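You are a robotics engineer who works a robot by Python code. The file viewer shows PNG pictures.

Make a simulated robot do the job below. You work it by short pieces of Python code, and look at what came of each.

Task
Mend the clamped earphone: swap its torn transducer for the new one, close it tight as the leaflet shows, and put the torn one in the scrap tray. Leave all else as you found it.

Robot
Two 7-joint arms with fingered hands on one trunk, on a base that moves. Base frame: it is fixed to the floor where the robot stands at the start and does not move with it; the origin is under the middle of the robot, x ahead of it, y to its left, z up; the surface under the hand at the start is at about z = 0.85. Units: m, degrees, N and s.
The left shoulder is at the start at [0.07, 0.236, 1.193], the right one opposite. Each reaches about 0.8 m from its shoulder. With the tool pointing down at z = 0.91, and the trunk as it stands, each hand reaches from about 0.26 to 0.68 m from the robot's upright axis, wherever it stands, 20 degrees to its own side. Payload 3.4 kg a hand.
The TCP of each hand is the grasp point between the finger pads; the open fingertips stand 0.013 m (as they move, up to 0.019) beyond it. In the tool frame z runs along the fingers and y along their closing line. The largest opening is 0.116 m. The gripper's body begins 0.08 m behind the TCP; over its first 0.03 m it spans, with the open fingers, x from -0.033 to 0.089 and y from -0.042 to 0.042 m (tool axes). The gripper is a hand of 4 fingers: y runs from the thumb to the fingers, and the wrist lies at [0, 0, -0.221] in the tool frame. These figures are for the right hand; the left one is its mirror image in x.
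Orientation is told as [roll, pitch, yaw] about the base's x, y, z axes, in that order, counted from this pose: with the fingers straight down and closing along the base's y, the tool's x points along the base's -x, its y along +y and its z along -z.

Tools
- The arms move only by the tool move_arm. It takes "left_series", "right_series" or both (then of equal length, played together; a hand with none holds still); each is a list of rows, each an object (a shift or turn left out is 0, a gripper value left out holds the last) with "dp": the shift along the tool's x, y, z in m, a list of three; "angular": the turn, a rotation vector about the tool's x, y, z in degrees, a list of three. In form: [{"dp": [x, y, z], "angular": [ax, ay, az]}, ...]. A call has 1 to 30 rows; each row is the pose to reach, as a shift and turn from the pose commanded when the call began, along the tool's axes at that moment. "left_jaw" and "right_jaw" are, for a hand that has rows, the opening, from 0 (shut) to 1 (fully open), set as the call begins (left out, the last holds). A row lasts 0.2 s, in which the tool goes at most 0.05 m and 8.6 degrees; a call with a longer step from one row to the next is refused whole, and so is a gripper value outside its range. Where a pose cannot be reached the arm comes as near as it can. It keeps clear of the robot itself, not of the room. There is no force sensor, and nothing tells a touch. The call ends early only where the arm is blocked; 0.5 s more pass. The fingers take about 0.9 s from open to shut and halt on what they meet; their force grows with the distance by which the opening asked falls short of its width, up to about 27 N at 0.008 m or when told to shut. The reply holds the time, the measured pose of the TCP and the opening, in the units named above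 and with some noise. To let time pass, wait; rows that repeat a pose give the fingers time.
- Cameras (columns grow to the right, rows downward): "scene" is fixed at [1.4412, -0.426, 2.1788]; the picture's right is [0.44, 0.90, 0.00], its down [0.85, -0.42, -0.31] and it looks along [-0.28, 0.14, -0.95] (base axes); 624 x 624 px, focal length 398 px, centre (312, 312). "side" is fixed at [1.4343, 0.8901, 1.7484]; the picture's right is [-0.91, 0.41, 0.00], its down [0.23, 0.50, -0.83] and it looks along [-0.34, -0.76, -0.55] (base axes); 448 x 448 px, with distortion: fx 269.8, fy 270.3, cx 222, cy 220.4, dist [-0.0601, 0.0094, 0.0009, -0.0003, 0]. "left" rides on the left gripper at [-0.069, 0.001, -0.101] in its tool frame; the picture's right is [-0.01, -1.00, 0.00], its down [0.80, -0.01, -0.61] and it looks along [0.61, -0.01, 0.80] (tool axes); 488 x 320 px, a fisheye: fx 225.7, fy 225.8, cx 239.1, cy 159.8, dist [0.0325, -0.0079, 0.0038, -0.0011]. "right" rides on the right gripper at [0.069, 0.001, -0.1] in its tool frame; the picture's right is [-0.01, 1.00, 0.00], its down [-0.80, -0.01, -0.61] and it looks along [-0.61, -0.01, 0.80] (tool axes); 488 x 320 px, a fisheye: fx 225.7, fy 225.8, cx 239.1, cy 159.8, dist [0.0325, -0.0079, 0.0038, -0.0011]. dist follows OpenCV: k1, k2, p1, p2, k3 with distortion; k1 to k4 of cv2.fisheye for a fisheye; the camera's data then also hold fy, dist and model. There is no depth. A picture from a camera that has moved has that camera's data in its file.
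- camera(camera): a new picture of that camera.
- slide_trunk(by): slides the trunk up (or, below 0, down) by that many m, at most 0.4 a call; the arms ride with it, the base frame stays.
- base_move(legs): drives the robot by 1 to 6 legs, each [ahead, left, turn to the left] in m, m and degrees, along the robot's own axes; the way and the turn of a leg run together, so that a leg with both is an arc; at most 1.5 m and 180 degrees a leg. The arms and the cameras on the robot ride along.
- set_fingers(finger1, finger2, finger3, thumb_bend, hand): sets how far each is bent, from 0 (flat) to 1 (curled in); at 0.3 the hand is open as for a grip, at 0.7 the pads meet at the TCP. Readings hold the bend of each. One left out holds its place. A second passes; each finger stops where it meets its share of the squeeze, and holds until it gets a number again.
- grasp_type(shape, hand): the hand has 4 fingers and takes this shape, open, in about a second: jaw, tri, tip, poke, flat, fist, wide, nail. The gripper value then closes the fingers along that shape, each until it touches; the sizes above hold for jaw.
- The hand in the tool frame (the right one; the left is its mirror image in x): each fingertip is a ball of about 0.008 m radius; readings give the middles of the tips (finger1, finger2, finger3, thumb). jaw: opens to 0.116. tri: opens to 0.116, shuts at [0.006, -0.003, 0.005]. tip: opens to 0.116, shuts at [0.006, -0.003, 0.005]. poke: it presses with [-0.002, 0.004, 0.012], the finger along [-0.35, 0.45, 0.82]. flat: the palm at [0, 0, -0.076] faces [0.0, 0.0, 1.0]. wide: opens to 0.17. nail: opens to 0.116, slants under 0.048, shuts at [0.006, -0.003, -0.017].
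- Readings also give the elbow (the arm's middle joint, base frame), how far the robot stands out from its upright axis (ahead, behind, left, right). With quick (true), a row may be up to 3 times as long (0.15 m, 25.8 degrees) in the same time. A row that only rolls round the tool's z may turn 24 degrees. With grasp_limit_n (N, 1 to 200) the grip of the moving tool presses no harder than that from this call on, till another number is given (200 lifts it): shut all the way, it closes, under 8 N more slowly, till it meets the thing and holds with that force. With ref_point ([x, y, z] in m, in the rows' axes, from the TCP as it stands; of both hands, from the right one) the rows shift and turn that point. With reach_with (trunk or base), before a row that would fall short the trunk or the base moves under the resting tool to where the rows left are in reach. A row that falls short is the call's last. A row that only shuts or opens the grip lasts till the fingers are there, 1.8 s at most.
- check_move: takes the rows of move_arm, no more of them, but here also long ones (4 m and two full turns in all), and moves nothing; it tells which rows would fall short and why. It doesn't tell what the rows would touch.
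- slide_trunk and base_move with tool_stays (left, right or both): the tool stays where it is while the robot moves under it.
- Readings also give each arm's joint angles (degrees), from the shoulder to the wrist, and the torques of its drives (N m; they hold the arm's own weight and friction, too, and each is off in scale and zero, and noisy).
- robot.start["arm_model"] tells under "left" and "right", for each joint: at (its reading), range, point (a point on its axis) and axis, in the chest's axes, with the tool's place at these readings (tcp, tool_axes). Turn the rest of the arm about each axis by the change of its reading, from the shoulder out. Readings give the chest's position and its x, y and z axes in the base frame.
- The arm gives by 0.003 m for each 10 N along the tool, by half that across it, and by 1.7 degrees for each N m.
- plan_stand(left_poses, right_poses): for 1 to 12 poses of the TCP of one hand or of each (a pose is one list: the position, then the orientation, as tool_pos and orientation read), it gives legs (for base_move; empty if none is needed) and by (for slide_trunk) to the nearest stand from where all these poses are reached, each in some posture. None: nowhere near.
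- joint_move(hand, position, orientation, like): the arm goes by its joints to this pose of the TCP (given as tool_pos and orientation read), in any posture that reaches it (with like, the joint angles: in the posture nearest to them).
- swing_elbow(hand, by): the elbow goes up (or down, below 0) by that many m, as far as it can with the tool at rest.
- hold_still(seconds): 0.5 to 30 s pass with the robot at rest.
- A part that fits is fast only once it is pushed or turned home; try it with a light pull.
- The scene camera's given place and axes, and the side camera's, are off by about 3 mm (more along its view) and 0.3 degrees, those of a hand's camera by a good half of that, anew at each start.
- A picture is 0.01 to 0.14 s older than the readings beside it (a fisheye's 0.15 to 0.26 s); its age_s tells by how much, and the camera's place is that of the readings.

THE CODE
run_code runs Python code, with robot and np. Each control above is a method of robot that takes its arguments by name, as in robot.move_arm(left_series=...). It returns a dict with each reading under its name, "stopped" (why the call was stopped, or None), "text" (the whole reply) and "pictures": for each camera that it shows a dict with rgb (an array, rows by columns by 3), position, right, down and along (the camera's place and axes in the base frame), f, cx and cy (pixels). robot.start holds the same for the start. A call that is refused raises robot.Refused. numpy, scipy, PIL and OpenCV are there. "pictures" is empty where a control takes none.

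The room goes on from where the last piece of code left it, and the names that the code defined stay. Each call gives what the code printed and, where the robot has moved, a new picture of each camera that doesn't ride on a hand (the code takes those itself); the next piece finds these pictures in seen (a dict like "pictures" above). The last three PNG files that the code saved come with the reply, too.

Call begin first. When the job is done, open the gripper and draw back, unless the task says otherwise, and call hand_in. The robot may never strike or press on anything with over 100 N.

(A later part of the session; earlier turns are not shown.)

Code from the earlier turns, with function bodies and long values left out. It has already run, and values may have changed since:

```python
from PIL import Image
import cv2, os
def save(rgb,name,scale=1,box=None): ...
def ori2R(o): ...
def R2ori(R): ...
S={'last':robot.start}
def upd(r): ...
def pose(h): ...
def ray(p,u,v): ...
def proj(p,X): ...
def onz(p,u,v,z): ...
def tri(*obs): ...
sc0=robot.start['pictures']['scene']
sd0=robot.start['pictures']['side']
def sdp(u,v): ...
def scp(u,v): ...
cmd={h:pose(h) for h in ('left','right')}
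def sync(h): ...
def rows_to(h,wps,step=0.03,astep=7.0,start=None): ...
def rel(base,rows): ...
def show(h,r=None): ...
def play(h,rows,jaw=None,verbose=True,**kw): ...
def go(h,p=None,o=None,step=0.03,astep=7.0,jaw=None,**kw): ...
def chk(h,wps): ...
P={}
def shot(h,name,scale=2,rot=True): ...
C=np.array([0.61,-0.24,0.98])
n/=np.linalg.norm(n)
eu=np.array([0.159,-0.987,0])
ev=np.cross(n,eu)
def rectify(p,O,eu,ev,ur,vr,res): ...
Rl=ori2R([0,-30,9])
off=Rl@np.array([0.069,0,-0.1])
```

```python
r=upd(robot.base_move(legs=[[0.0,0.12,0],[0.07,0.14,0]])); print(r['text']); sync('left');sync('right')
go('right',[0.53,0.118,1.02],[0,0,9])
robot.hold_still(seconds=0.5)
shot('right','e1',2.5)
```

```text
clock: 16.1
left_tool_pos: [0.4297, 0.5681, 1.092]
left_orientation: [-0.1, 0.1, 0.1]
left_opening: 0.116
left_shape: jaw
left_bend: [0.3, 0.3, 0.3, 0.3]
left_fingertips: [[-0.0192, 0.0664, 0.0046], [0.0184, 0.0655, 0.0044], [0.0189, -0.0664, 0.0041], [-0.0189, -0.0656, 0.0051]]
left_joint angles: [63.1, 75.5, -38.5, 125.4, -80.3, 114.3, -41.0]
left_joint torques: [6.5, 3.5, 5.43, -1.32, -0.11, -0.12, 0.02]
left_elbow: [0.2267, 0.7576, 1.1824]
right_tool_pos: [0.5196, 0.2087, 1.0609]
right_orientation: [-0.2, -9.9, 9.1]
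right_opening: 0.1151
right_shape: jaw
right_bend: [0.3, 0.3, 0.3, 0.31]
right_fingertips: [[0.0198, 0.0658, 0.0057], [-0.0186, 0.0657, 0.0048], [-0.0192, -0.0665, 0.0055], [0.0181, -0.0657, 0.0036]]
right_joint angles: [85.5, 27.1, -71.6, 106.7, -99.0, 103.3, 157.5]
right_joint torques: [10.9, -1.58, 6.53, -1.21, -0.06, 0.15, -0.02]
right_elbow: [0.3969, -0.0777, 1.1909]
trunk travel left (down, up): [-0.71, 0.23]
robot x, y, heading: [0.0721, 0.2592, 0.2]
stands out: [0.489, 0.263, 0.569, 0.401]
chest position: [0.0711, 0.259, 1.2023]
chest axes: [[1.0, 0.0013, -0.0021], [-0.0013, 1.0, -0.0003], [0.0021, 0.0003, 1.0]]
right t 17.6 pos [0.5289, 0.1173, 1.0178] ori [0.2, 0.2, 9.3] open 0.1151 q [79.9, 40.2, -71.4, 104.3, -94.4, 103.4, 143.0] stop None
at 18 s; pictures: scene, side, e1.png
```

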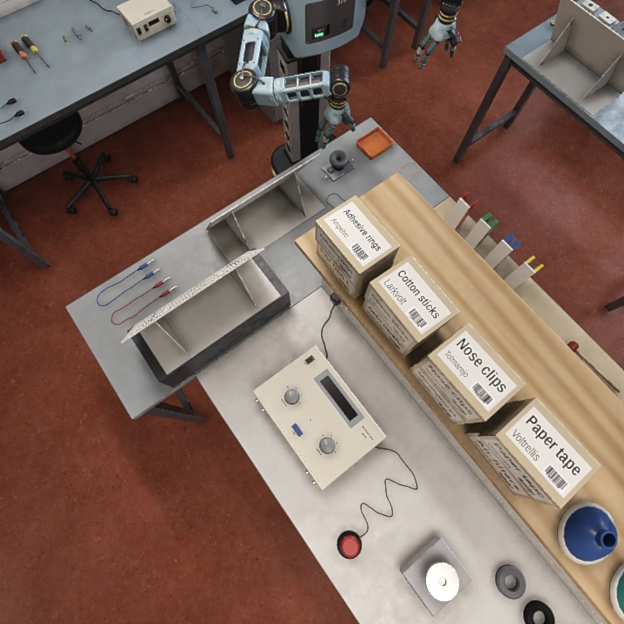

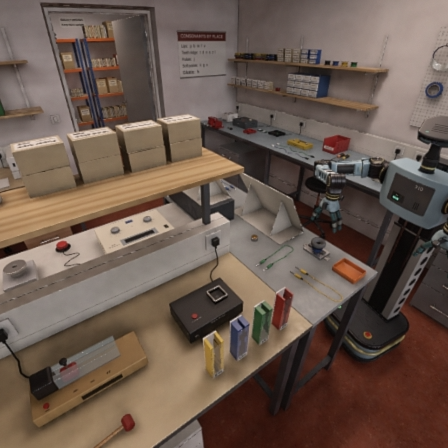

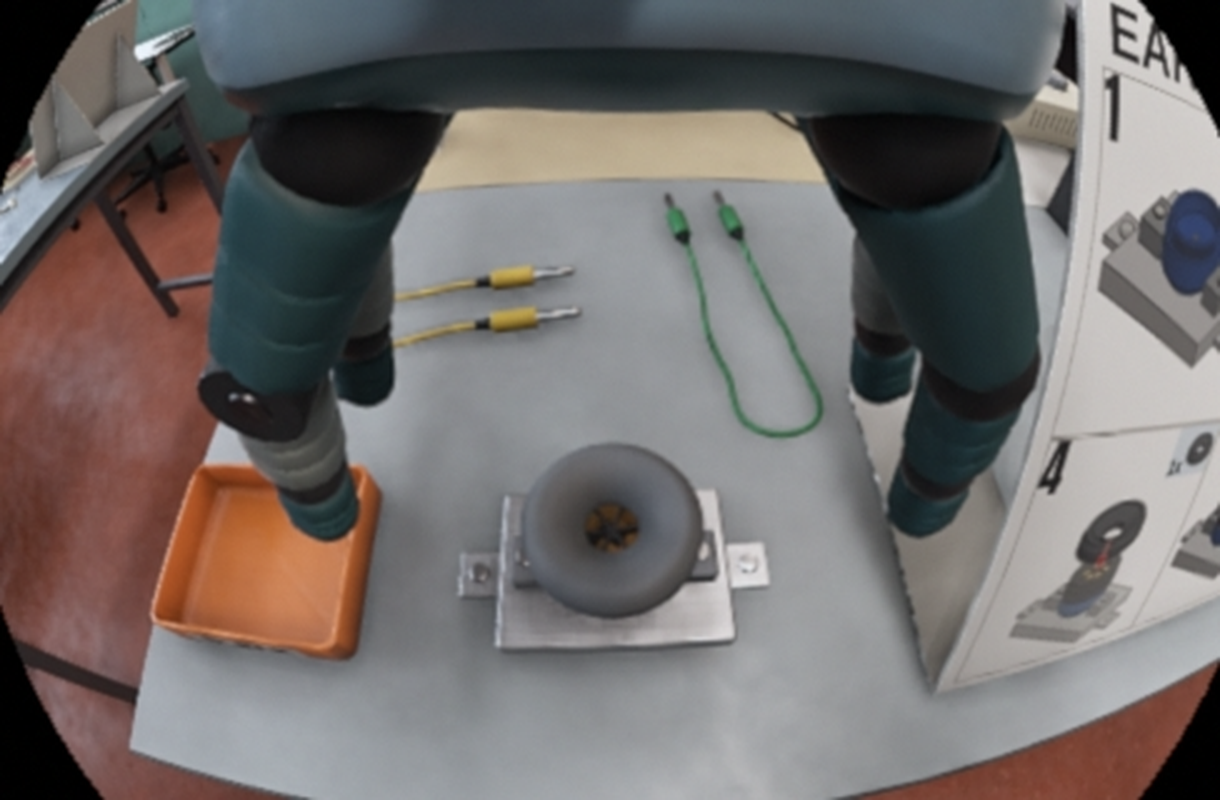

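```python
def crop(name,X,half=60,scale=8,out=None,marks=None):
    p=P[name]; uv=proj(p,X)[0]; u0=int(round(uv[0]))-half; v0=int(round(uv[1]))-half
    im=Image.fromarray(p['rgb']).crop((u0,v0,u0+2*half,v0+2*half)).resize((2*half*scale,)*2,Image.BICUBIC)
    a=np.array(im)
    if marks is not None:
        for M,col in marks:
            for q in proj(p,M):
                cv2.circle(a,(int(round((q[0]-u0+0.5)*scale)),int(round((q[1]-v0+0.5)*scale))),1,col,-1)
    a=a[::-1,::-1]
    Image.fromarray(a).save(out or name+'_c.png')
    CR[name]=(u0,v0,half,scale)
    return a
CR={}
def cp(name,x,y):
    u0,v0,half,scale=CR[name]; N=2*half*scale
    return (P[name],u0+(N-x)/scale-0.5,v0+(N-y)/scale-0.5)
def snap(h,name,wait=0.5):
    if wait: upd(robot.hold_still(seconds=wait))
    P[name]=robot.camera(camera=h)['pictures'][h]; return P[name]
E=np.array([0.552,0.12,0.90])
go('right',[0.57,0.123,0.96],[0,10,9]); snap('right','e2')
go('right',[0.50,0.112,0.95],[0,-15,9]); 
go('right',[0.505,0.112,0.905],[0,-35,9]); snap('right','e3')
crop('e2',E,80,6); crop('e3',E,80,6); shot('right','e3f',2);
```

```text
right t 19.3 pos [0.5671, 0.1233, 0.9591] ori [-0.1, 10.0, 9.0] open 0.1151 q [77.3, 29.5, -76.1, 81.7, -95.4, 103.1, 132.4] stop None
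right t 21.2 pos [0.4977, 0.1131, 0.9504] ori [-0.1, -15.2, 9.3] open 0.1151 q [69.9, 52.6, -76.7, 126.6, -115.1, 87.8, 152.6] stop None
right t 22.6 pos [0.5035, 0.113, 0.9046] ori [-0.1, -34.9, 9.0] open 0.1151 q [58.5, 59.1, -84.7, 135.6, -150.4, 74.4, 163.6] stop None
at 23 s; pictures: scene, side, e2_c.png, e3_c.png, e3f.png
```

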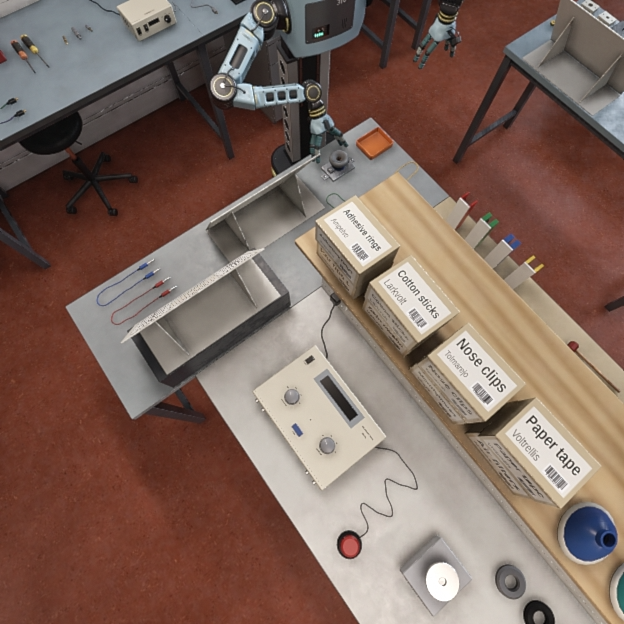

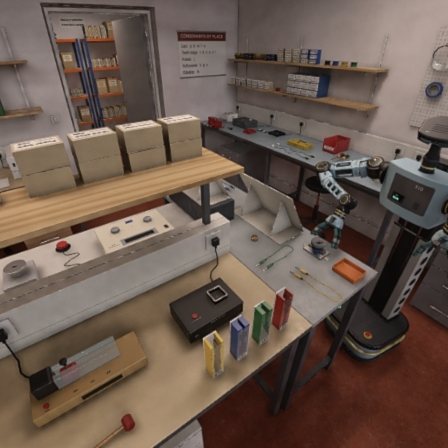

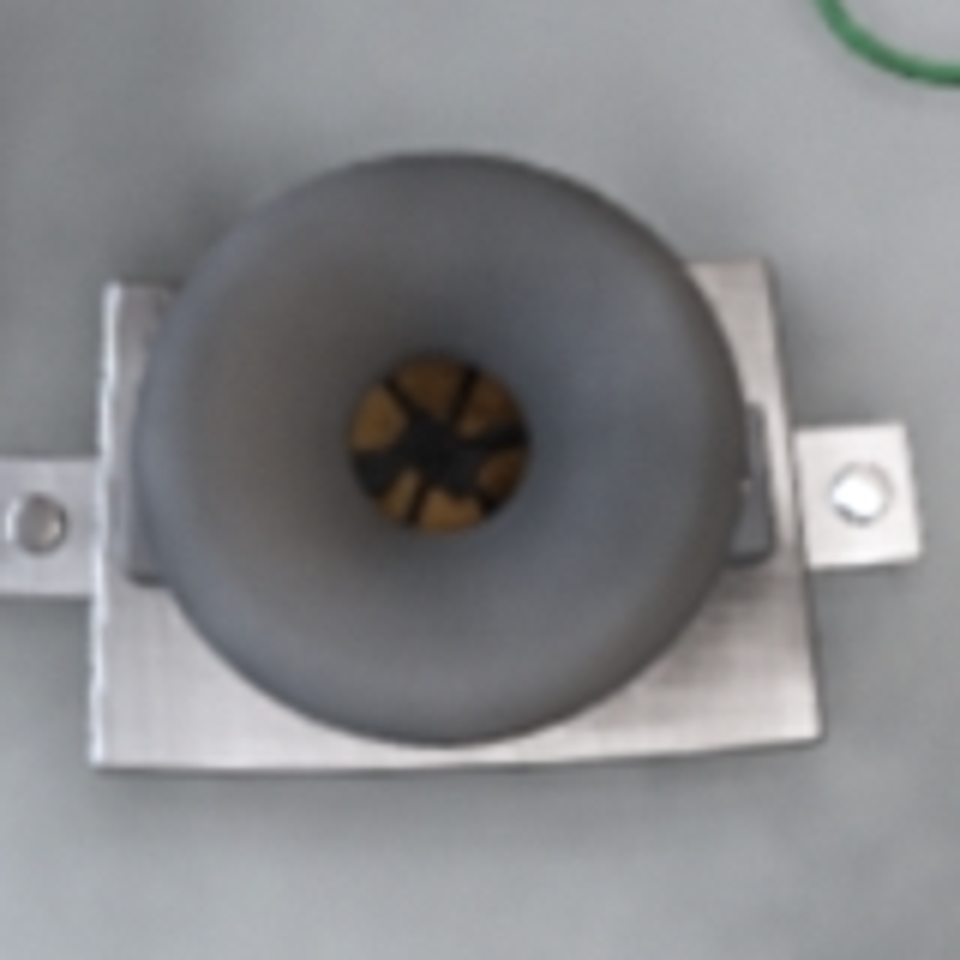

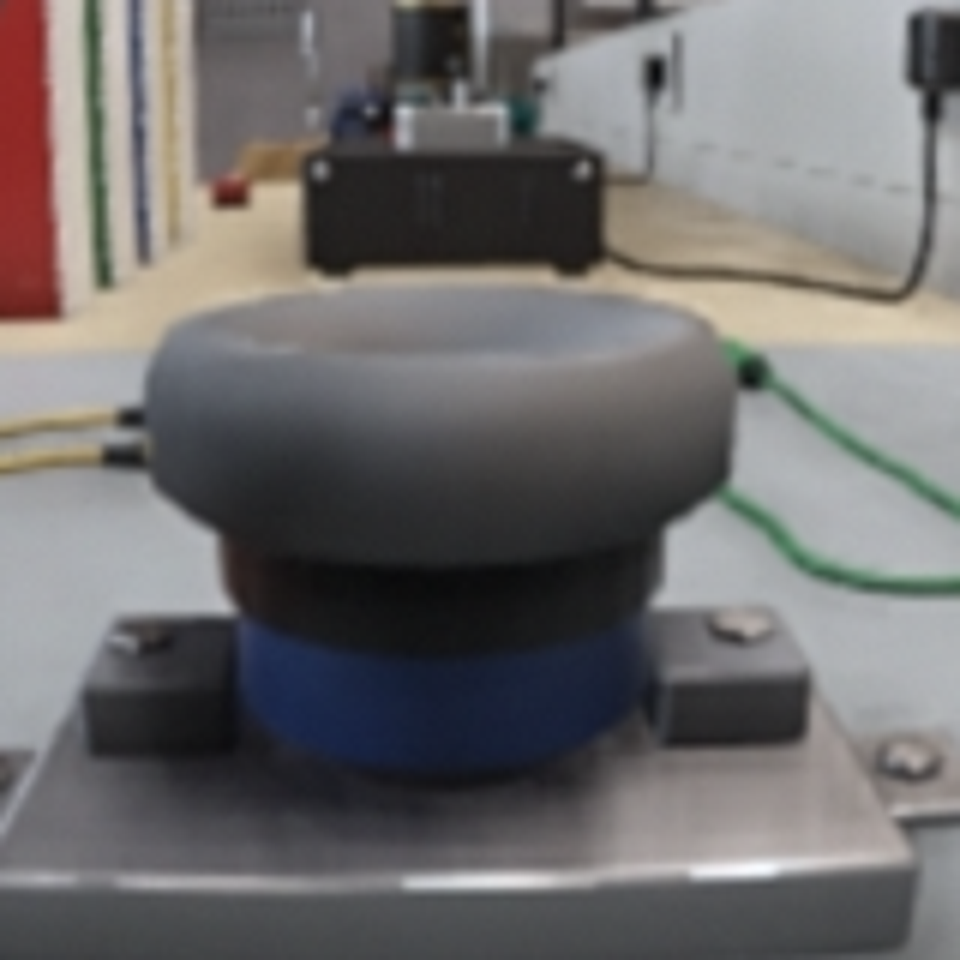

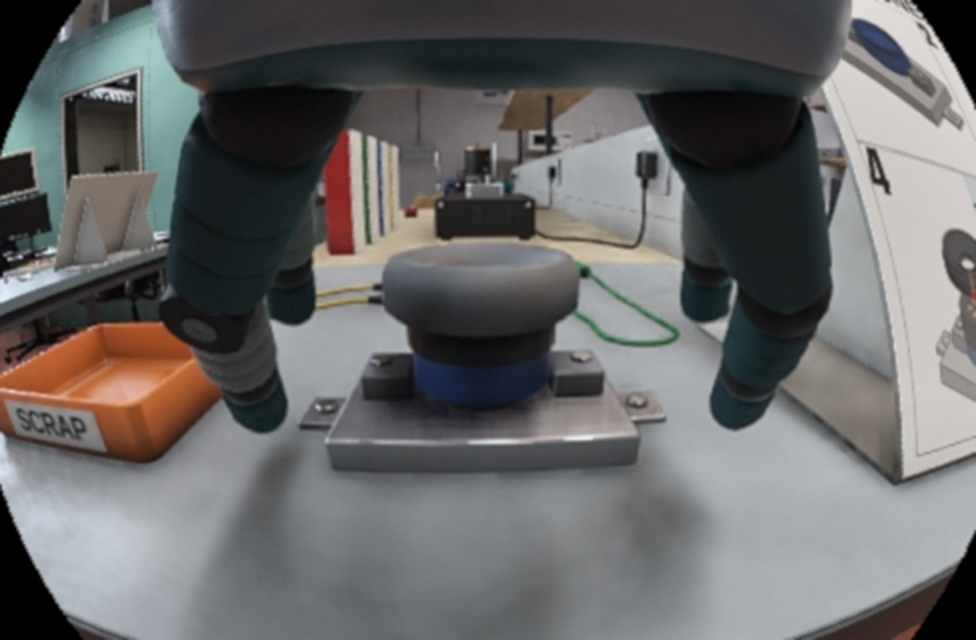

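```python
def fp(name,x,y,s): return (P[name],488-x/s-0.5,320-y/s-0.5)
print('tab screw R',tri(cp('e2',860,493),cp('e3',908,758),fp('e1',748,563,2.5)))
print('tab screw L',tri(cp('e2',38,520),fp('e3f',326,405,2),fp('e1',480,573,2.5)))
print('plate front R top',tri(cp('e2',822,738),cp('e3',918,868),fp('e1',735,641,2.5)))
print('plate front L top',tri(cp('e2',92,766),fp('e3f',326,441,2),fp('e1',496,646,2.5)))
print('grille',tri(cp('e2',440,447),fp('e1',611,527,2.5)))
def circ(c,r,z,n=90):
    a=np.linspace(0,2*np.pi,n,endpoint=False); return np.stack([c[0]+r*np.cos(a),c[1]+r*np.sin(a),np.full(n,z)],-1)
def axis_rz(obs,c):
    o,d=ray(*obs); t=(np.array(c[:2])-o[:2])@d[:2]/(d[:2]@d[:2]); X=o+t*d
    return np.linalg.norm(X[:2]-c[:2]),X[2],X
def near_z(obs,c,r):
    o,d=ray(*obs); oc=o[:2]-np.array(c[:2]); a=d[:2]@d[:2]; b=2*oc@d[:2]; cc=oc@oc-r*r
    t=(-b-np.sqrt(b*b-4*a*cc))/(2*a); return (o+t*d)[2]
```

```text
tab screw R (array([0.5666, 0.0589, 0.8562]), [0.0, 0.0002, 0.0002])
tab screw L (array([0.5412, 0.19  , 0.8567]), [0.0006, 0.0007, 0.0007])
plate front R top (array([0.5254, 0.0638, 0.863 ]), [0.0009, 0.0004, 0.001])
plate front L top (array([0.5054, 0.1706, 0.8638]), [0.0001, 0.0001, 0.0003])
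grille (array([0.5529, 0.1245, 0.9109]), [0.0001, 0.0001])
at 23 s; pictures: none, as the robot has not moved
```

```python
c=np.array([0.5539,0.1245])
for nme,xy in dict(cushL=(143,420),cushR=(737,420),cushLtop=(165,335),cushLbot=(160,490),capL=(220,550),capR=(664,550),capLb=(222,585),blueL=(240,650),blueR=(648,650)).items(): print(nme,axis_rz(cp('e3',*xy),c))
for nme,(x,y,r) in dict(cushtop=(440,356,0.028),cushbot=(440,567,0.031),capbot=(440,660,0.0265),bluebot=(440,780,0.025)).items(): print(nme,near_z(cp('e3',x,y),c,r))
print('table',tri(fp('e3f',897,484,2),fp('e1',937,694,2.5)))
print('plate bottom',near_z(fp('e3f',480,471,2),c,0.039))
crop('e2',E,80,6,marks=[(circ(c,0.035,0.915),(255,0,0)),(circ(c,0.01,0.905),(0,255,0))]);
crop('e3',E,80,6,marks=[(circ(c,0.035,0.915),(255,0,0)),(circ(c,0.035,0.905),(255,0,0)),(circ(c,0.0265,0.885),(0,255,0)),(circ(c,0.025,0.864),(0,255,0))]);
```

```text
cushL (np.float64(0.037241223232624465), np.float64(0.9094155952619685), array([0.539 , 0.1587, 0.9094]))
cushR (np.float64(0.03683544403791216), np.float64(0.9085250415039592), array([0.5524, 0.0877, 0.9085]))
cushLtop (np.float64(0.03393908038222235), np.float64(0.9195246759781487), array([0.541 , 0.1559, 0.9195]))
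cushLbot (np.float64(0.03577393929454405), np.float64(0.9003550883286724), array([0.5399, 0.1574, 0.9004]))
capL (np.float64(0.02879469790629334), np.float64(0.8915200322933705), array([0.5438, 0.1515, 0.8915]))
capR (np.float64(0.028459954651983546), np.float64(0.89072780951674), array([0.5542, 0.096 , 0.8907]))
capLb (np.float64(0.02884849299946431), np.float64(0.8867940083001833), array([0.5438, 0.1515, 0.8868]))
blueL (np.float64(0.027126557931252907), np.float64(0.8774976148150457), array([0.5446, 0.15  , 0.8775]))
blueR (np.float64(0.02695294489574529), np.float64(0.8766838394055576), array([0.5545, 0.0976, 0.8767]))
cushtop 0.9204450422760985
cushbot 0.8983357811670607
capbot 0.8855778754899346
bluebot 0.8693617333372975
table (array([ 0.506 , -0.042 ,  0.8523]), [0.002, 0.002])
plate bottom 0.8520362302345097
at 23 s; pictures: e2_c.png, e3_c.png
```

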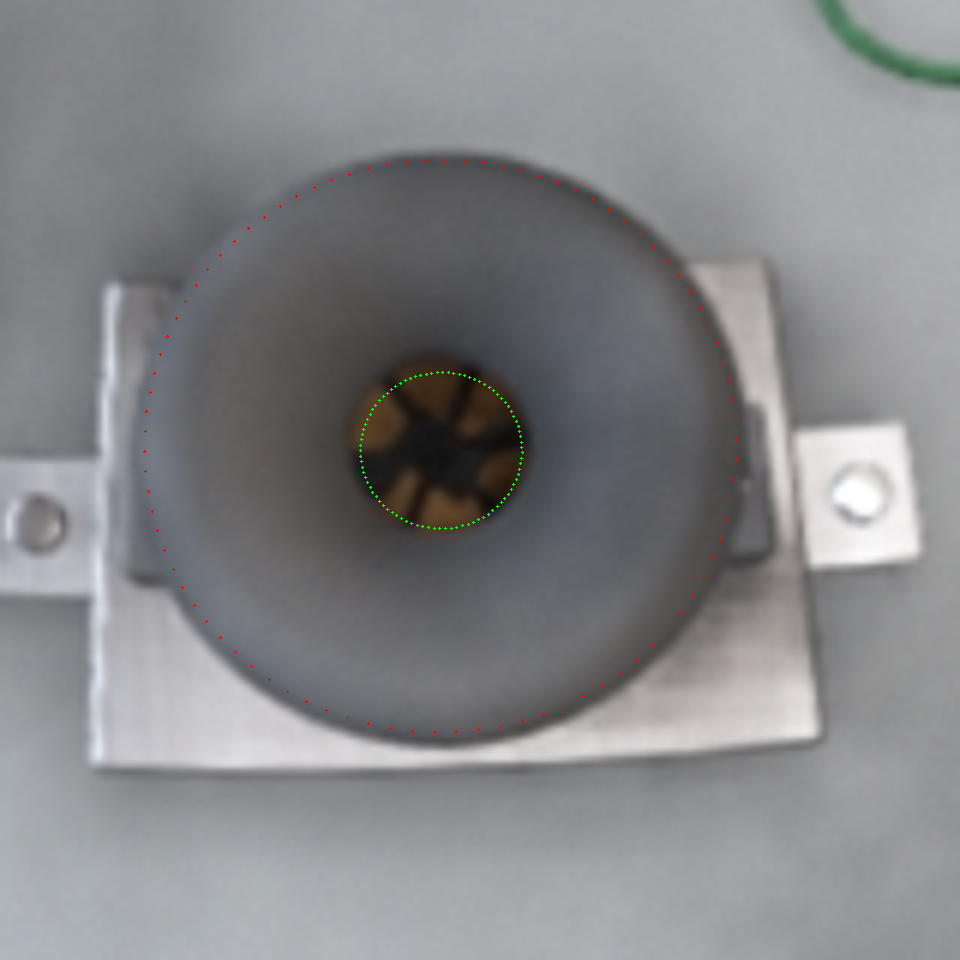

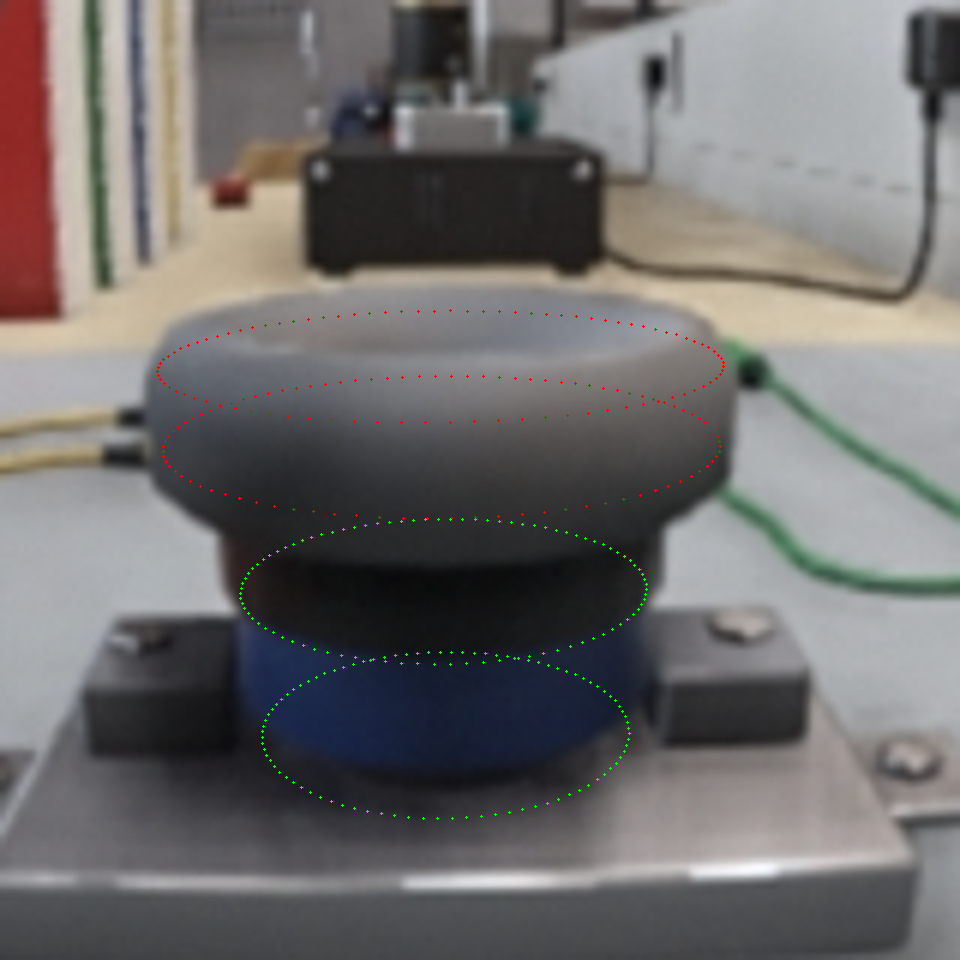

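```python
go('right',[0.50,0.112,0.96],[0,-15,9])
go('right',[c[0],c[1],0.955],[0,0,9])
ims=[]
for i,y in enumerate([9,99,189,279]):
    if i: go('right',None,[0,0,y],astep=15)
    snap('right','k%d'%i); show('right')
    ims.append(crop('k%d'%i,[c[0],c[1],0.905],60,5,marks=[(circ(c,0.037,0.912),(255,0,0)),(np.array([[c[0],c[1],0.906]]),(0,255,0))]))
Image.fromarray(np.vstack([np.hstack(ims[:2]),np.hstack(ims[2:])])).save('k.png')
```

```text
right t 24.2 pos [0.4995, 0.1115, 0.9598] ori [0.0, -14.7, 9.2] open 0.1151 q [71.1, 52.3, -75.9, 126.3, -113.2, 89.0, 152.4] stop None
right t 25.5 pos [0.5537, 0.1269, 0.954] ori [-0.2, 0.2, 9.2] open 0.1151 q [74.9, 36.4, -75.7, 96.9, -101.5, 96.6, 139.2] stop None
right t 26.0 pos [0.554, 0.127, 0.954] ori [-0.2, 0.1, 9.2] open 0.1151 q [74.9, 36.4, -75.7, 97.0, -101.7, 96.5, 139.2] stop None
right t 27.8 pos [0.5547, 0.1244, 0.9538] ori [0.2, 0.1, 98.9] open 0.1151 q [78.7, 37.5, -80.3, 97.3, -98.6, 93.9, 50.0] stop None
right t 28.3 pos [0.5548, 0.1245, 0.9539] ori [0.3, 0.0, 98.8] open 0.1151 q [78.7, 37.4, -80.3, 97.3, -98.6, 93.9, 50.1] stop None
right t 30.1 pos [0.5548, 0.1242, 0.9535] ori [-0.2, -0.1, -171.2] open 0.1151 q [80.4, 37.9, -82.6, 97.5, -97.2, 92.2, -39.9] stop None
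right t 30.6 pos [0.5548, 0.1241, 0.9535] ori [-0.2, -0.1, -171.3] open 0.1151 q [80.4, 37.9, -82.6, 97.5, -97.2, 92.2, -39.8] stop None
right t 32.4 pos [0.5545, 0.1241, 0.9551] ori [0.0, 0.0, -80.9] open 0.1151 q [82.1, 37.8, -84.7, 97.4, -96.3, 91.3, -129.9] stop None
right t 32.9 pos [0.5542, 0.1243, 0.9555] ori [0.0, 0.0, -81.0] open 0.1151 q [82.1, 37.8, -84.7, 97.4, -96.2, 91.3, -129.7] stop None
at 33 s; pictures: scene, side, k2_c.png, k3_c.png, k.png
```

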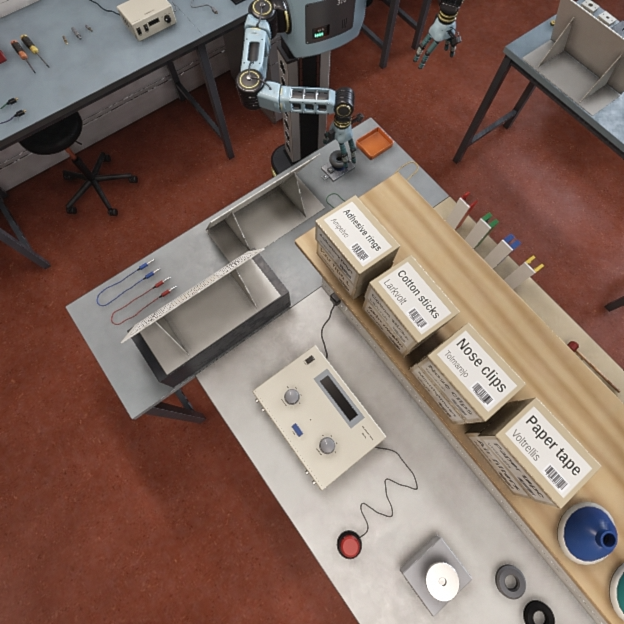

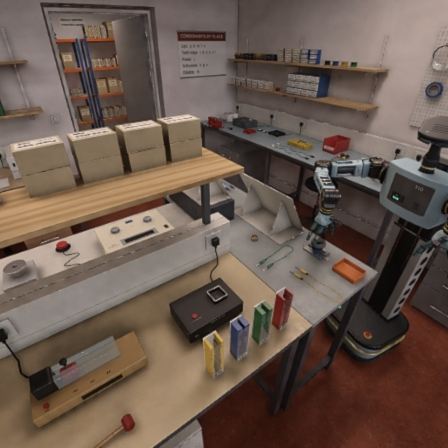

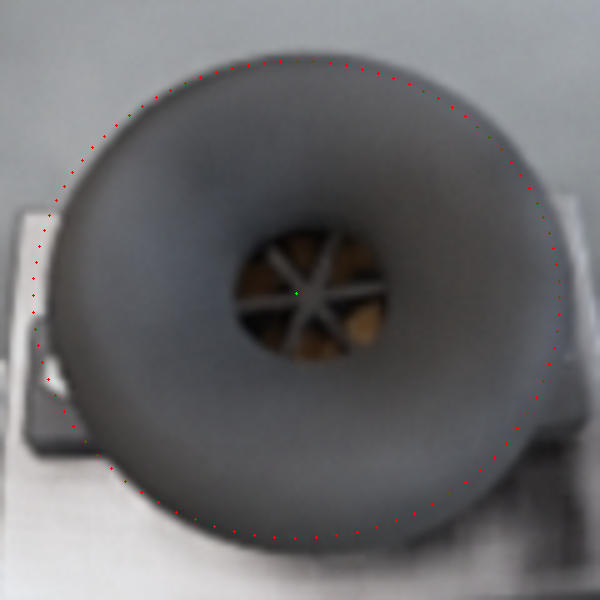

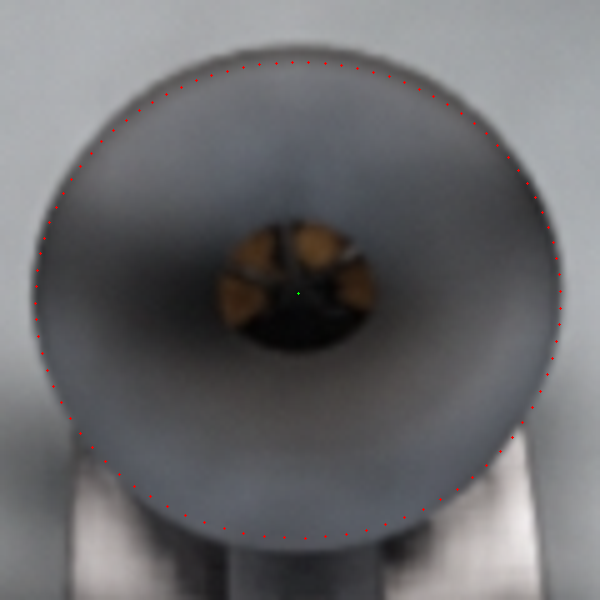

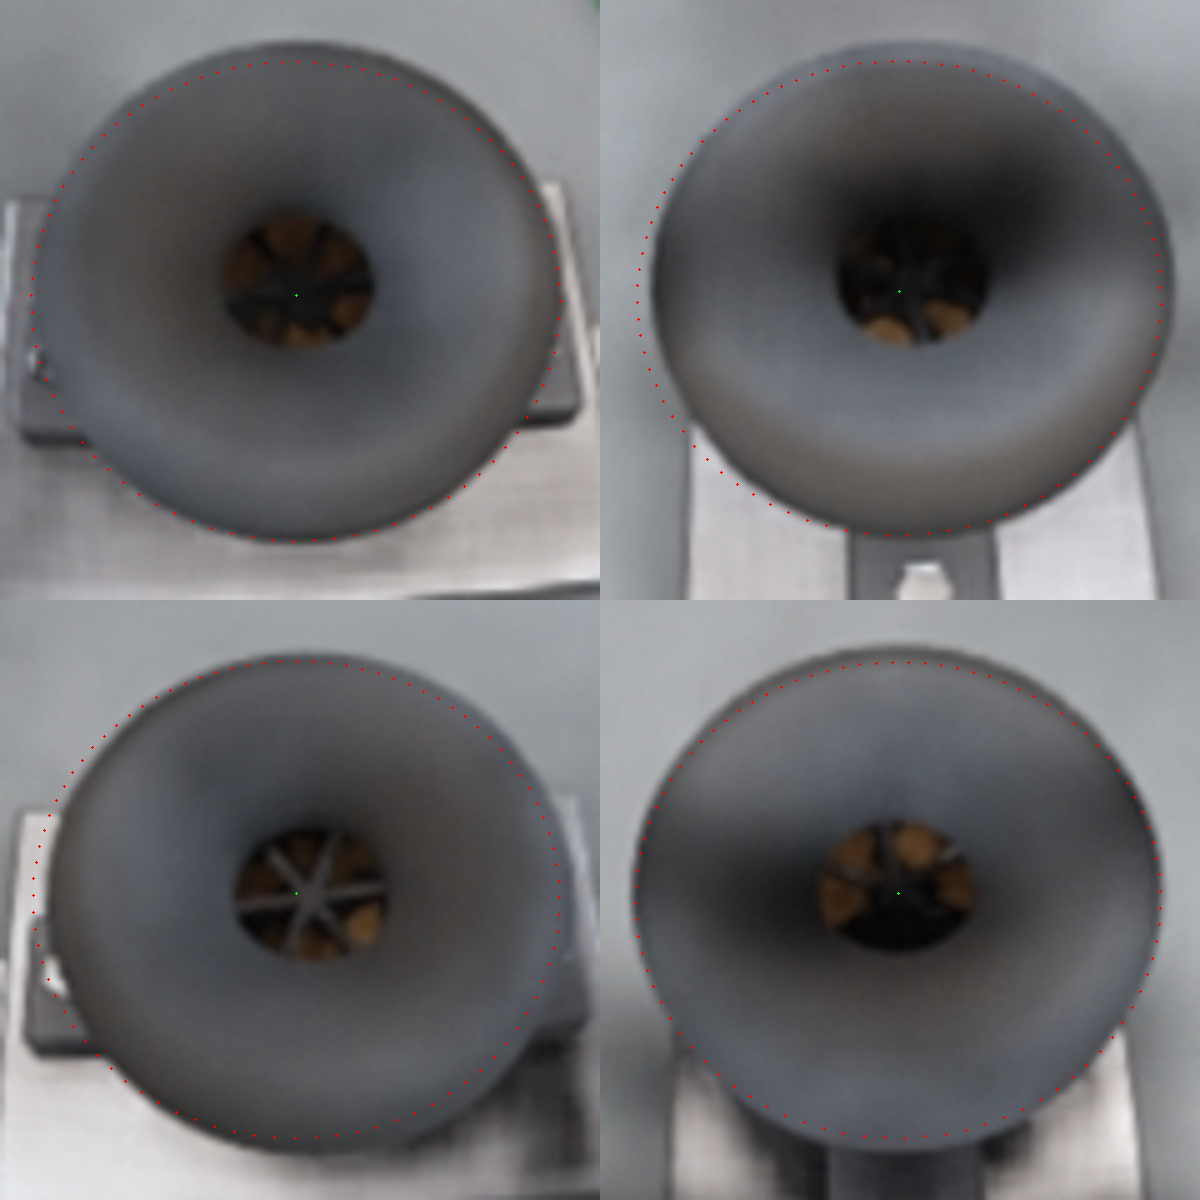

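```python
c=np.array([0.5547,0.1253])
go('right',[c[0],c[1],0.96],[0,0,189],astep=15)
go('right',None,[0,0,101],astep=15)
def grip(h,j,n=2,**kw):
    r=upd(robot.move_arm(**{h+'_series':[{'dp':[0,0,0]}]*n,h+'_jaw':j},**kw))
    print('jaw',j,'open',r[h+'_opening'],'bend',r[h+'_bend'],'tips',r[h+'_fingertips'],'pos',r[h+'_tool_pos'],r[h+'_orientation'],r['stopped']); return r
for j in (0.7,0.55,0.4,0.25,0.8): grip('right',j)
```

```text
right t 34.7 pos [0.554, 0.1255, 0.9597] ori [-0.2, -0.2, -171.0] open 0.1151 q [80.4, 37.7, -82.0, 97.3, -97.1, 92.9, -40.0] stop None
right t 36.6 pos [0.5536, 0.1244, 0.9586] ori [0.0, 0.0, 100.9] open 0.1151 q [78.2, 37.4, -79.4, 97.4, -98.9, 94.4, 48.0] stop None
jaw 0.7 open 0.081 bend [0.42, 0.42, 0.42, 0.42] tips [[0.0191, 0.0486, 0.0037], [-0.0195, 0.0485, 0.0052], [-0.0192, -0.048, 0.0051], [0.0188, -0.0485, 0.0057]] pos [0.5535, 0.1244, 0.9586] [0.0, 0.0, 100.9] None
jaw 0.55 open 0.0635 bend [0.48, 0.48, 0.48, 0.48] tips [[0.0195, 0.0393, 0.0045], [-0.0193, 0.0393, 0.0055], [-0.0194, -0.0401, 0.0033], [0.0187, -0.0402, 0.0049]] pos [0.5535, 0.1244, 0.9586] [0.0, 0.0, 100.9] None
jaw 0.4 open 0.0463 bend [0.54, 0.54, 0.55, 0.54] tips [[0.0199, 0.0311, 0.0036], [-0.0196, 0.0301, 0.0033], [-0.0183, -0.0301, 0.0037], [0.019, -0.0312, 0.0056]] pos [0.5535, 0.1244, 0.9586] [0.0, 0.0, 100.9] None
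jaw 0.25 open 0.0284 bend [0.61, 0.6, 0.61, 0.6] tips [[0.0188, 0.0217, 0.0043], [-0.0188, 0.021, 0.0053], [-0.0187, -0.0219, 0.0037], [0.0193, -0.0213, 0.0044]] pos [0.5535, 0.1244, 0.9586] [0.0, 0.0, 100.9] None
jaw 0.8 open 0.0932 bend [0.38, 0.38, 0.38, 0.38] tips [[0.0193, 0.0538, 0.0053], [-0.0184, 0.0544, 0.0047], [-0.0193, -0.0548, 0.0049], [0.0187, -0.0536, 0.0054]] pos [0.5535, 0.1244, 0.9586] [0.0, 0.0, 100.9] None
at 44 s; pictures: scene, side
```

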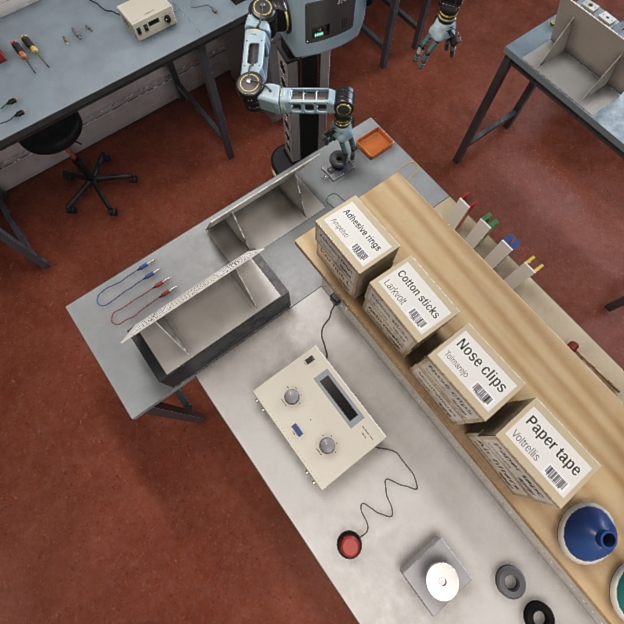

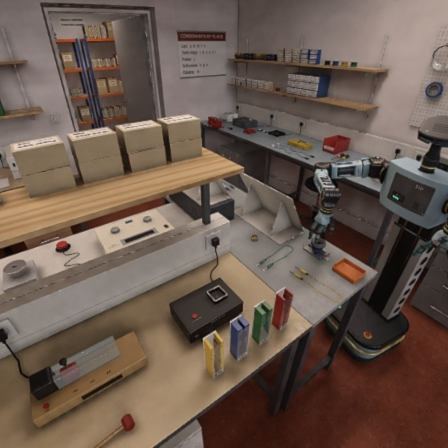

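```python
ZT=0.851
def topmap(p,xr=(0.35,0.95),yr=(-0.25,0.5),z=ZT,res=0.0007,grid=0.05):
    a=rectify(p,np.array([0,0,z]),np.array([0,-1.,0]),np.array([1.,0,0]),(-yr[1],-yr[0]),xr,res).copy()
    for x in np.arange(np.ceil(xr[0]/grid)*grid,xr[1],grid):
        v=int((xr[1]-x)/res); cv2.line(a,(0,v),(a.shape[1],v),(255,255,0),1); cv2.putText(a,'%.2f'%x,(2,v-2),0,0.45,(255,0,0),1)
    for y in np.arange(np.ceil(yr[0]/grid)*grid,yr[1],grid):
        u=int((yr[1]-y)/res); cv2.line(a,(u,0),(u,a.shape[0]),(255,255,0),1); cv2.putText(a,'%.2f'%y,(u+2,12),0,0.45,(255,0,0),1)
    return a
save(topmap(P['e1']),'m1.png'); save(topmap(sd0),'m2.png')
```

```text
at 44 s; pictures: m1.png, m2.png
```

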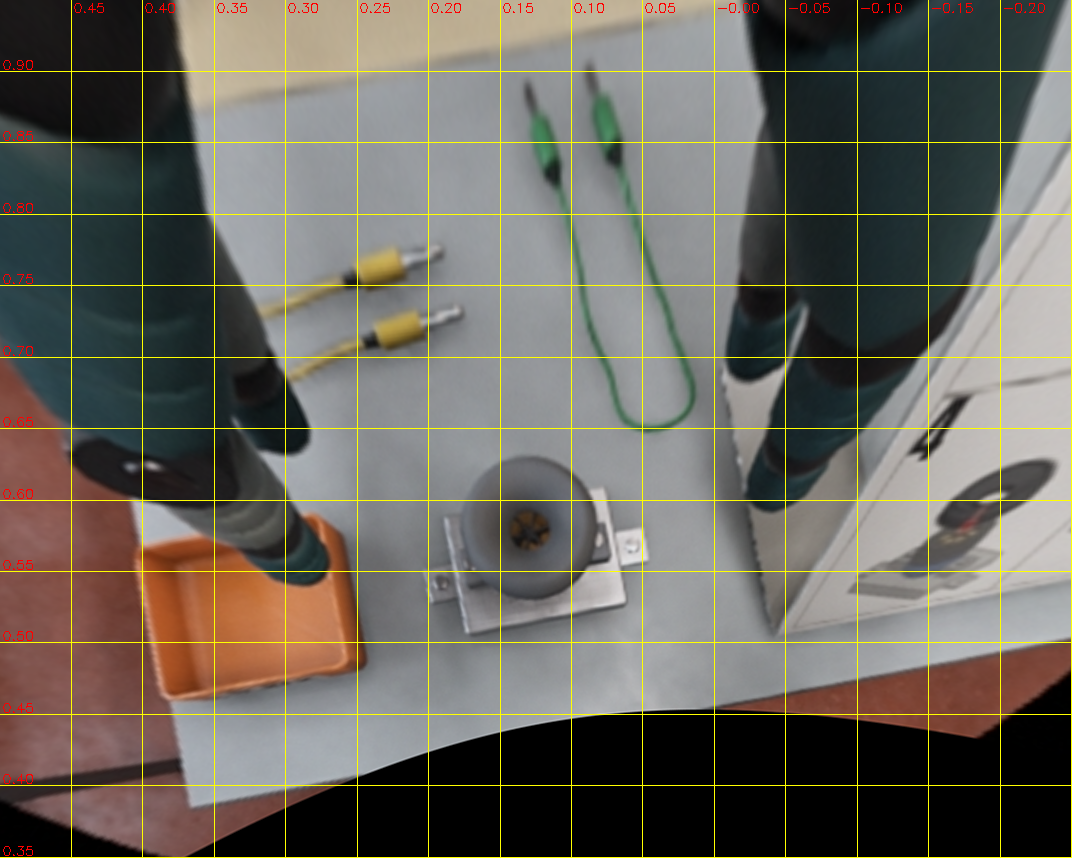

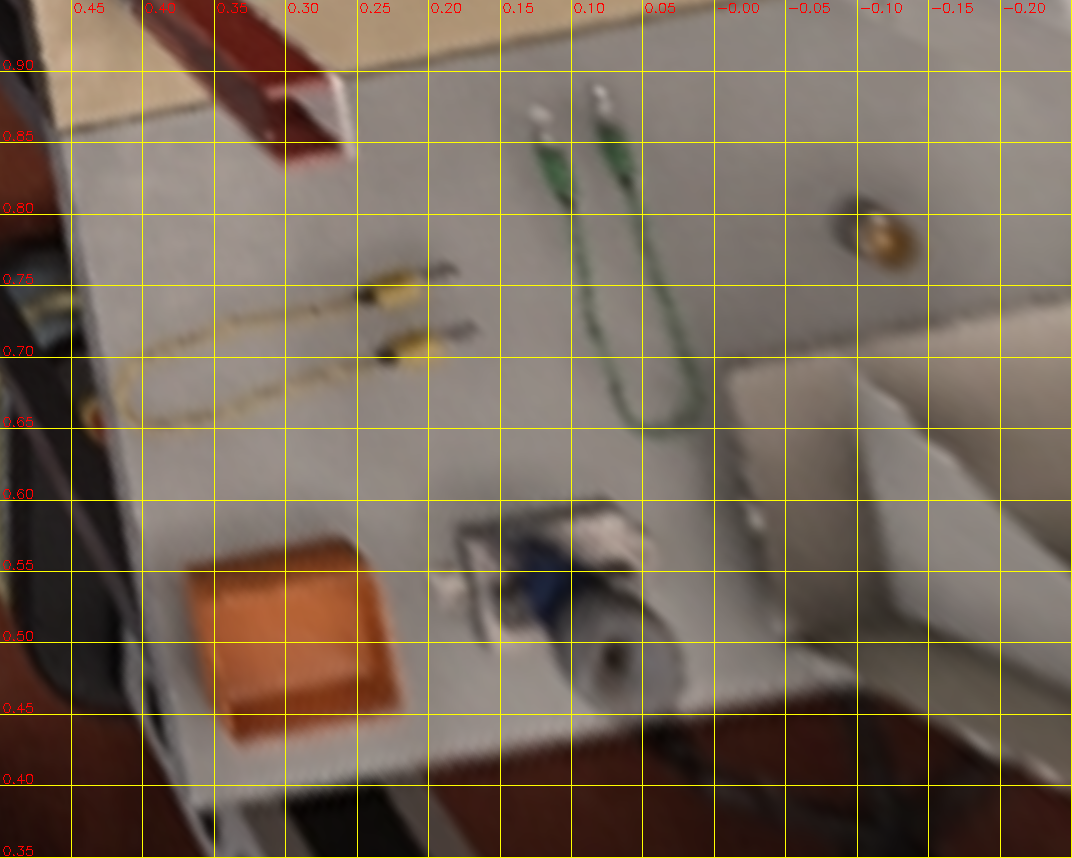

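```python
go('right',None,[0,0,11],astep=15)
chk('right',[([0.64,0.19,0.95],[0,0,11]),([0.64,0.19,0.865],[0,0,11]),([0.474,0.11,0.95],[0,0,11]),([0.474,0.11,0.865],[0,0,11]),([0.51,0.31,0.95],[0,0,11]),([0.51,0.31,0.87],[0,0,11])])
go('right',[c[0],c[1],0.912],step=0.012)
snap('right','g0'); show('right')
save(P['g0']['rgb'][::-1,::-1],'g0.png',2)
```

```text
right t 45.5 pos [0.5548, 0.125, 0.9591] ori [0.0, 0.1, 11.1] open 0.0936 q [76.9, 37.2, -77.7, 97.4, -99.8, 95.5, 137.7] stop None
every row is in reach
right fingertips at the last pose, as now bent (base frame): [[0.481, 0.359, 0.865], [0.518, 0.367, 0.865], [0.539, 0.261, 0.865], [0.502, 0.253, 0.865]]
right t 46.7 pos [0.5545, 0.1242, 0.9123] ori [0.0, 0.2, 11.2] open 0.0936 q [72.6, 36.8, -80.4, 95.7, -103.9, 90.5, 136.7] stop None
right t 47.2 pos [0.5545, 0.1239, 0.912] ori [0.0, 0.1, 11.2] open 0.0936 q [72.5, 36.8, -80.4, 95.8, -104.0, 90.4, 136.7] stop None
at 47 s; pictures: scene, side, g0.png
```

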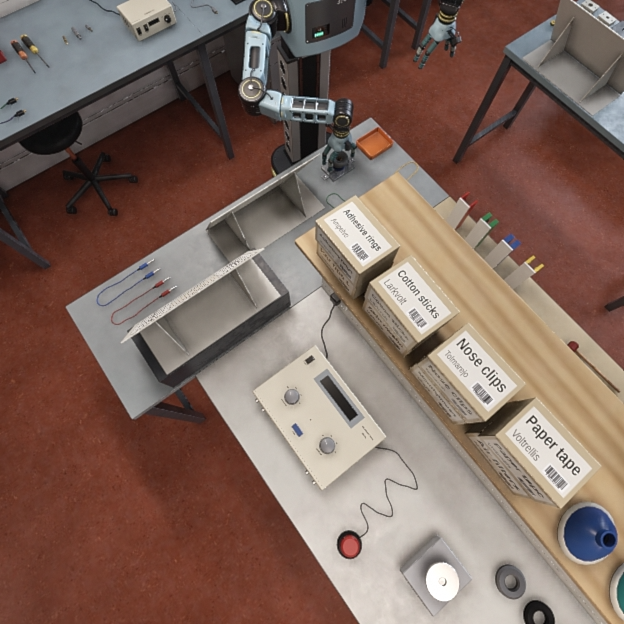

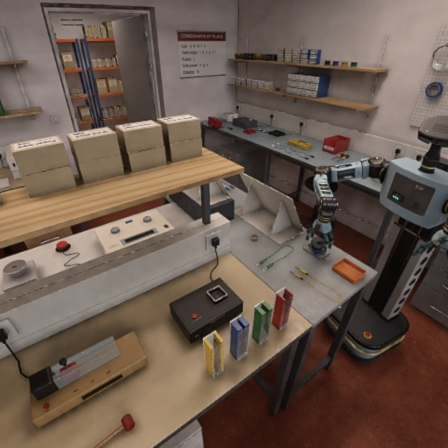

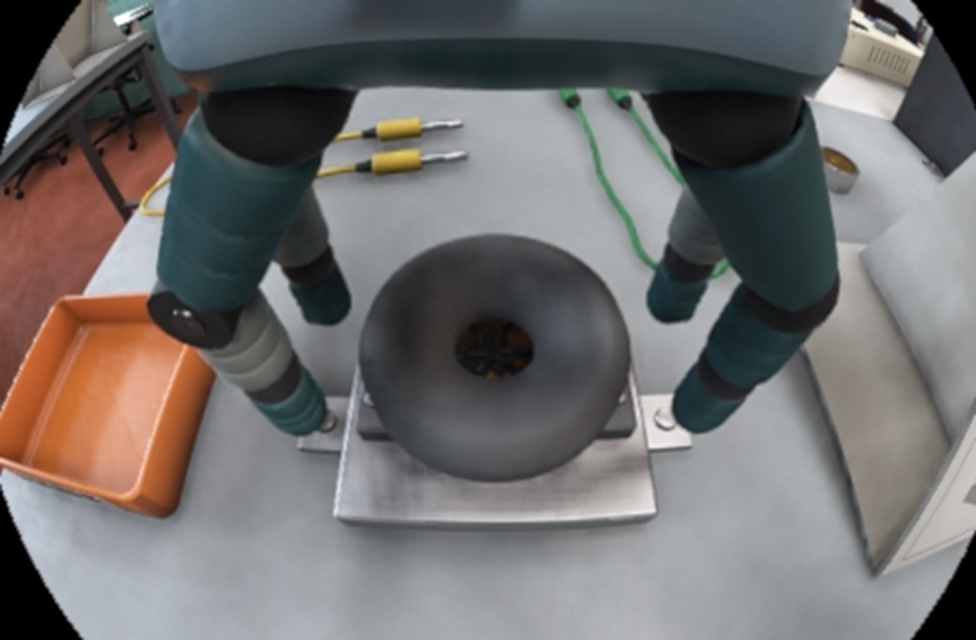

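```python
def meas(h,n=1):
    ps=[];
    for i in range(n):
        upd(robot.hold_still(seconds=0.5)); ps.append(pose(h)[0])
    return np.mean(ps,0)
def trim(h,target,n=2,tol=0.0004):
    for i in range(n):
        e=np.array(target)-pose(h)[0]
        if np.linalg.norm(e)<tol: break
        go(h,cmd[h][0]+e,verbose=False)
    show(h)
def mv(h,d,step=0.01,**kw): return go(h,cmd[h][0]+np.array(d),step=step,**kw)
trim('right',[c[0],c[1],0.912])
grip('right',0.0,n=3,grasp_limit_n=20)
print(S['last']['right_joint torques'])
snap('right','g1')
for i in range(4):
    mv('right',[0,0,0.002]); print(cmd['right'][0],S['last']['right_joint torques'],S['last']['right_fingertips'])
snap('right','g2')
save(np.vstack([P['g1']['rgb'][::-1,::-1],P['g2']['rgb'][::-1,::-1]]),'g.png',2)
```

```text
right t 48.4 pos [0.5549, 0.126, 0.9127] ori [0.0, 0.1, 11.2] open 0.0936 q [72.6, 36.6, -80.3, 95.5, -104.0, 90.4, 136.6] stop None
jaw 0.0 open 0.0568 bend [0.5, 0.49, 0.51, 0.49] tips [[0.0187, 0.0365, 0.0041], [-0.0197, 0.0381, 0.0043], [-0.0192, -0.0361, 0.0037], [0.0188, -0.0358, 0.0042]] pos [0.5551, 0.1249, 0.912] [0.0, 0.1, 11.1] None
[11.41, -0.12, 7.33, 0.54, 0.07, 0.22, -0.08]
right t 51.4 pos [0.5551, 0.1248, 0.9121] ori [0.0, 0.2, 11.1] open 0.0568 q [72.5, 36.6, -80.3, 95.5, -104.0, 90.4, 136.7] stop None
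[0.5556 0.1252 0.9133] [13.72, -0.36, 8.49, 0.9, 0.23, 0.35, -0.01] [[0.0187, 0.0365, 0.0041], [-0.0197, 0.0381, 0.0043], [-0.0192, -0.0361, 0.0037], [0.0188, -0.0358, 0.0042]]
right t 51.6 pos [0.5551, 0.1248, 0.9123] ori [0.0, 0.1, 11.1] open 0.0568 q [72.5, 36.7, -80.3, 95.6, -104.0, 90.4, 136.8] stop None
[0.5556 0.1252 0.9153] [14.71, -0.25, 9.12, 1.14, 0.22, 0.45, -0.01] [[0.0187, 0.0365, 0.0041], [-0.0197, 0.0381, 0.0043], [-0.019, -0.0361, 0.0048], [0.0188, -0.0358, 0.0042]]
right t 52.2 pos [0.5549, 0.1253, 0.9163] ori [0.0, 0.1, 11.2] open 0.0567 q [73.0, 36.6, -80.0, 95.6, -103.6, 90.9, 136.7] stop None
[0.5556 0.1252 0.9173] [11.95, -0.14, 7.16, 0.44, 0.16, 0.31, -0.01] [[0.0187, 0.0365, 0.0041], [-0.0197, 0.0381, 0.0043], [-0.019, -0.0361, 0.0048], [0.0188, -0.0358, 0.0042]]
right t 52.9 pos [0.5554, 0.1244, 0.9192] ori [0.0, 0.1, 11.2] open 0.0567 q [73.1, 36.6, -79.9, 95.6, -103.4, 91.1, 136.7] stop None
[0.5556 0.1252 0.9193] [11.97, -0.36, 7.06, -0.1, 0.16, 0.27, -0.04] [[0.0187, 0.0365, 0.0041], [-0.0197, 0.0381, 0.0043], [-0.019, -0.0361, 0.0048], [0.0188, -0.0358, 0.0042]]
at 53 s; pictures: scene, side, g.png
```

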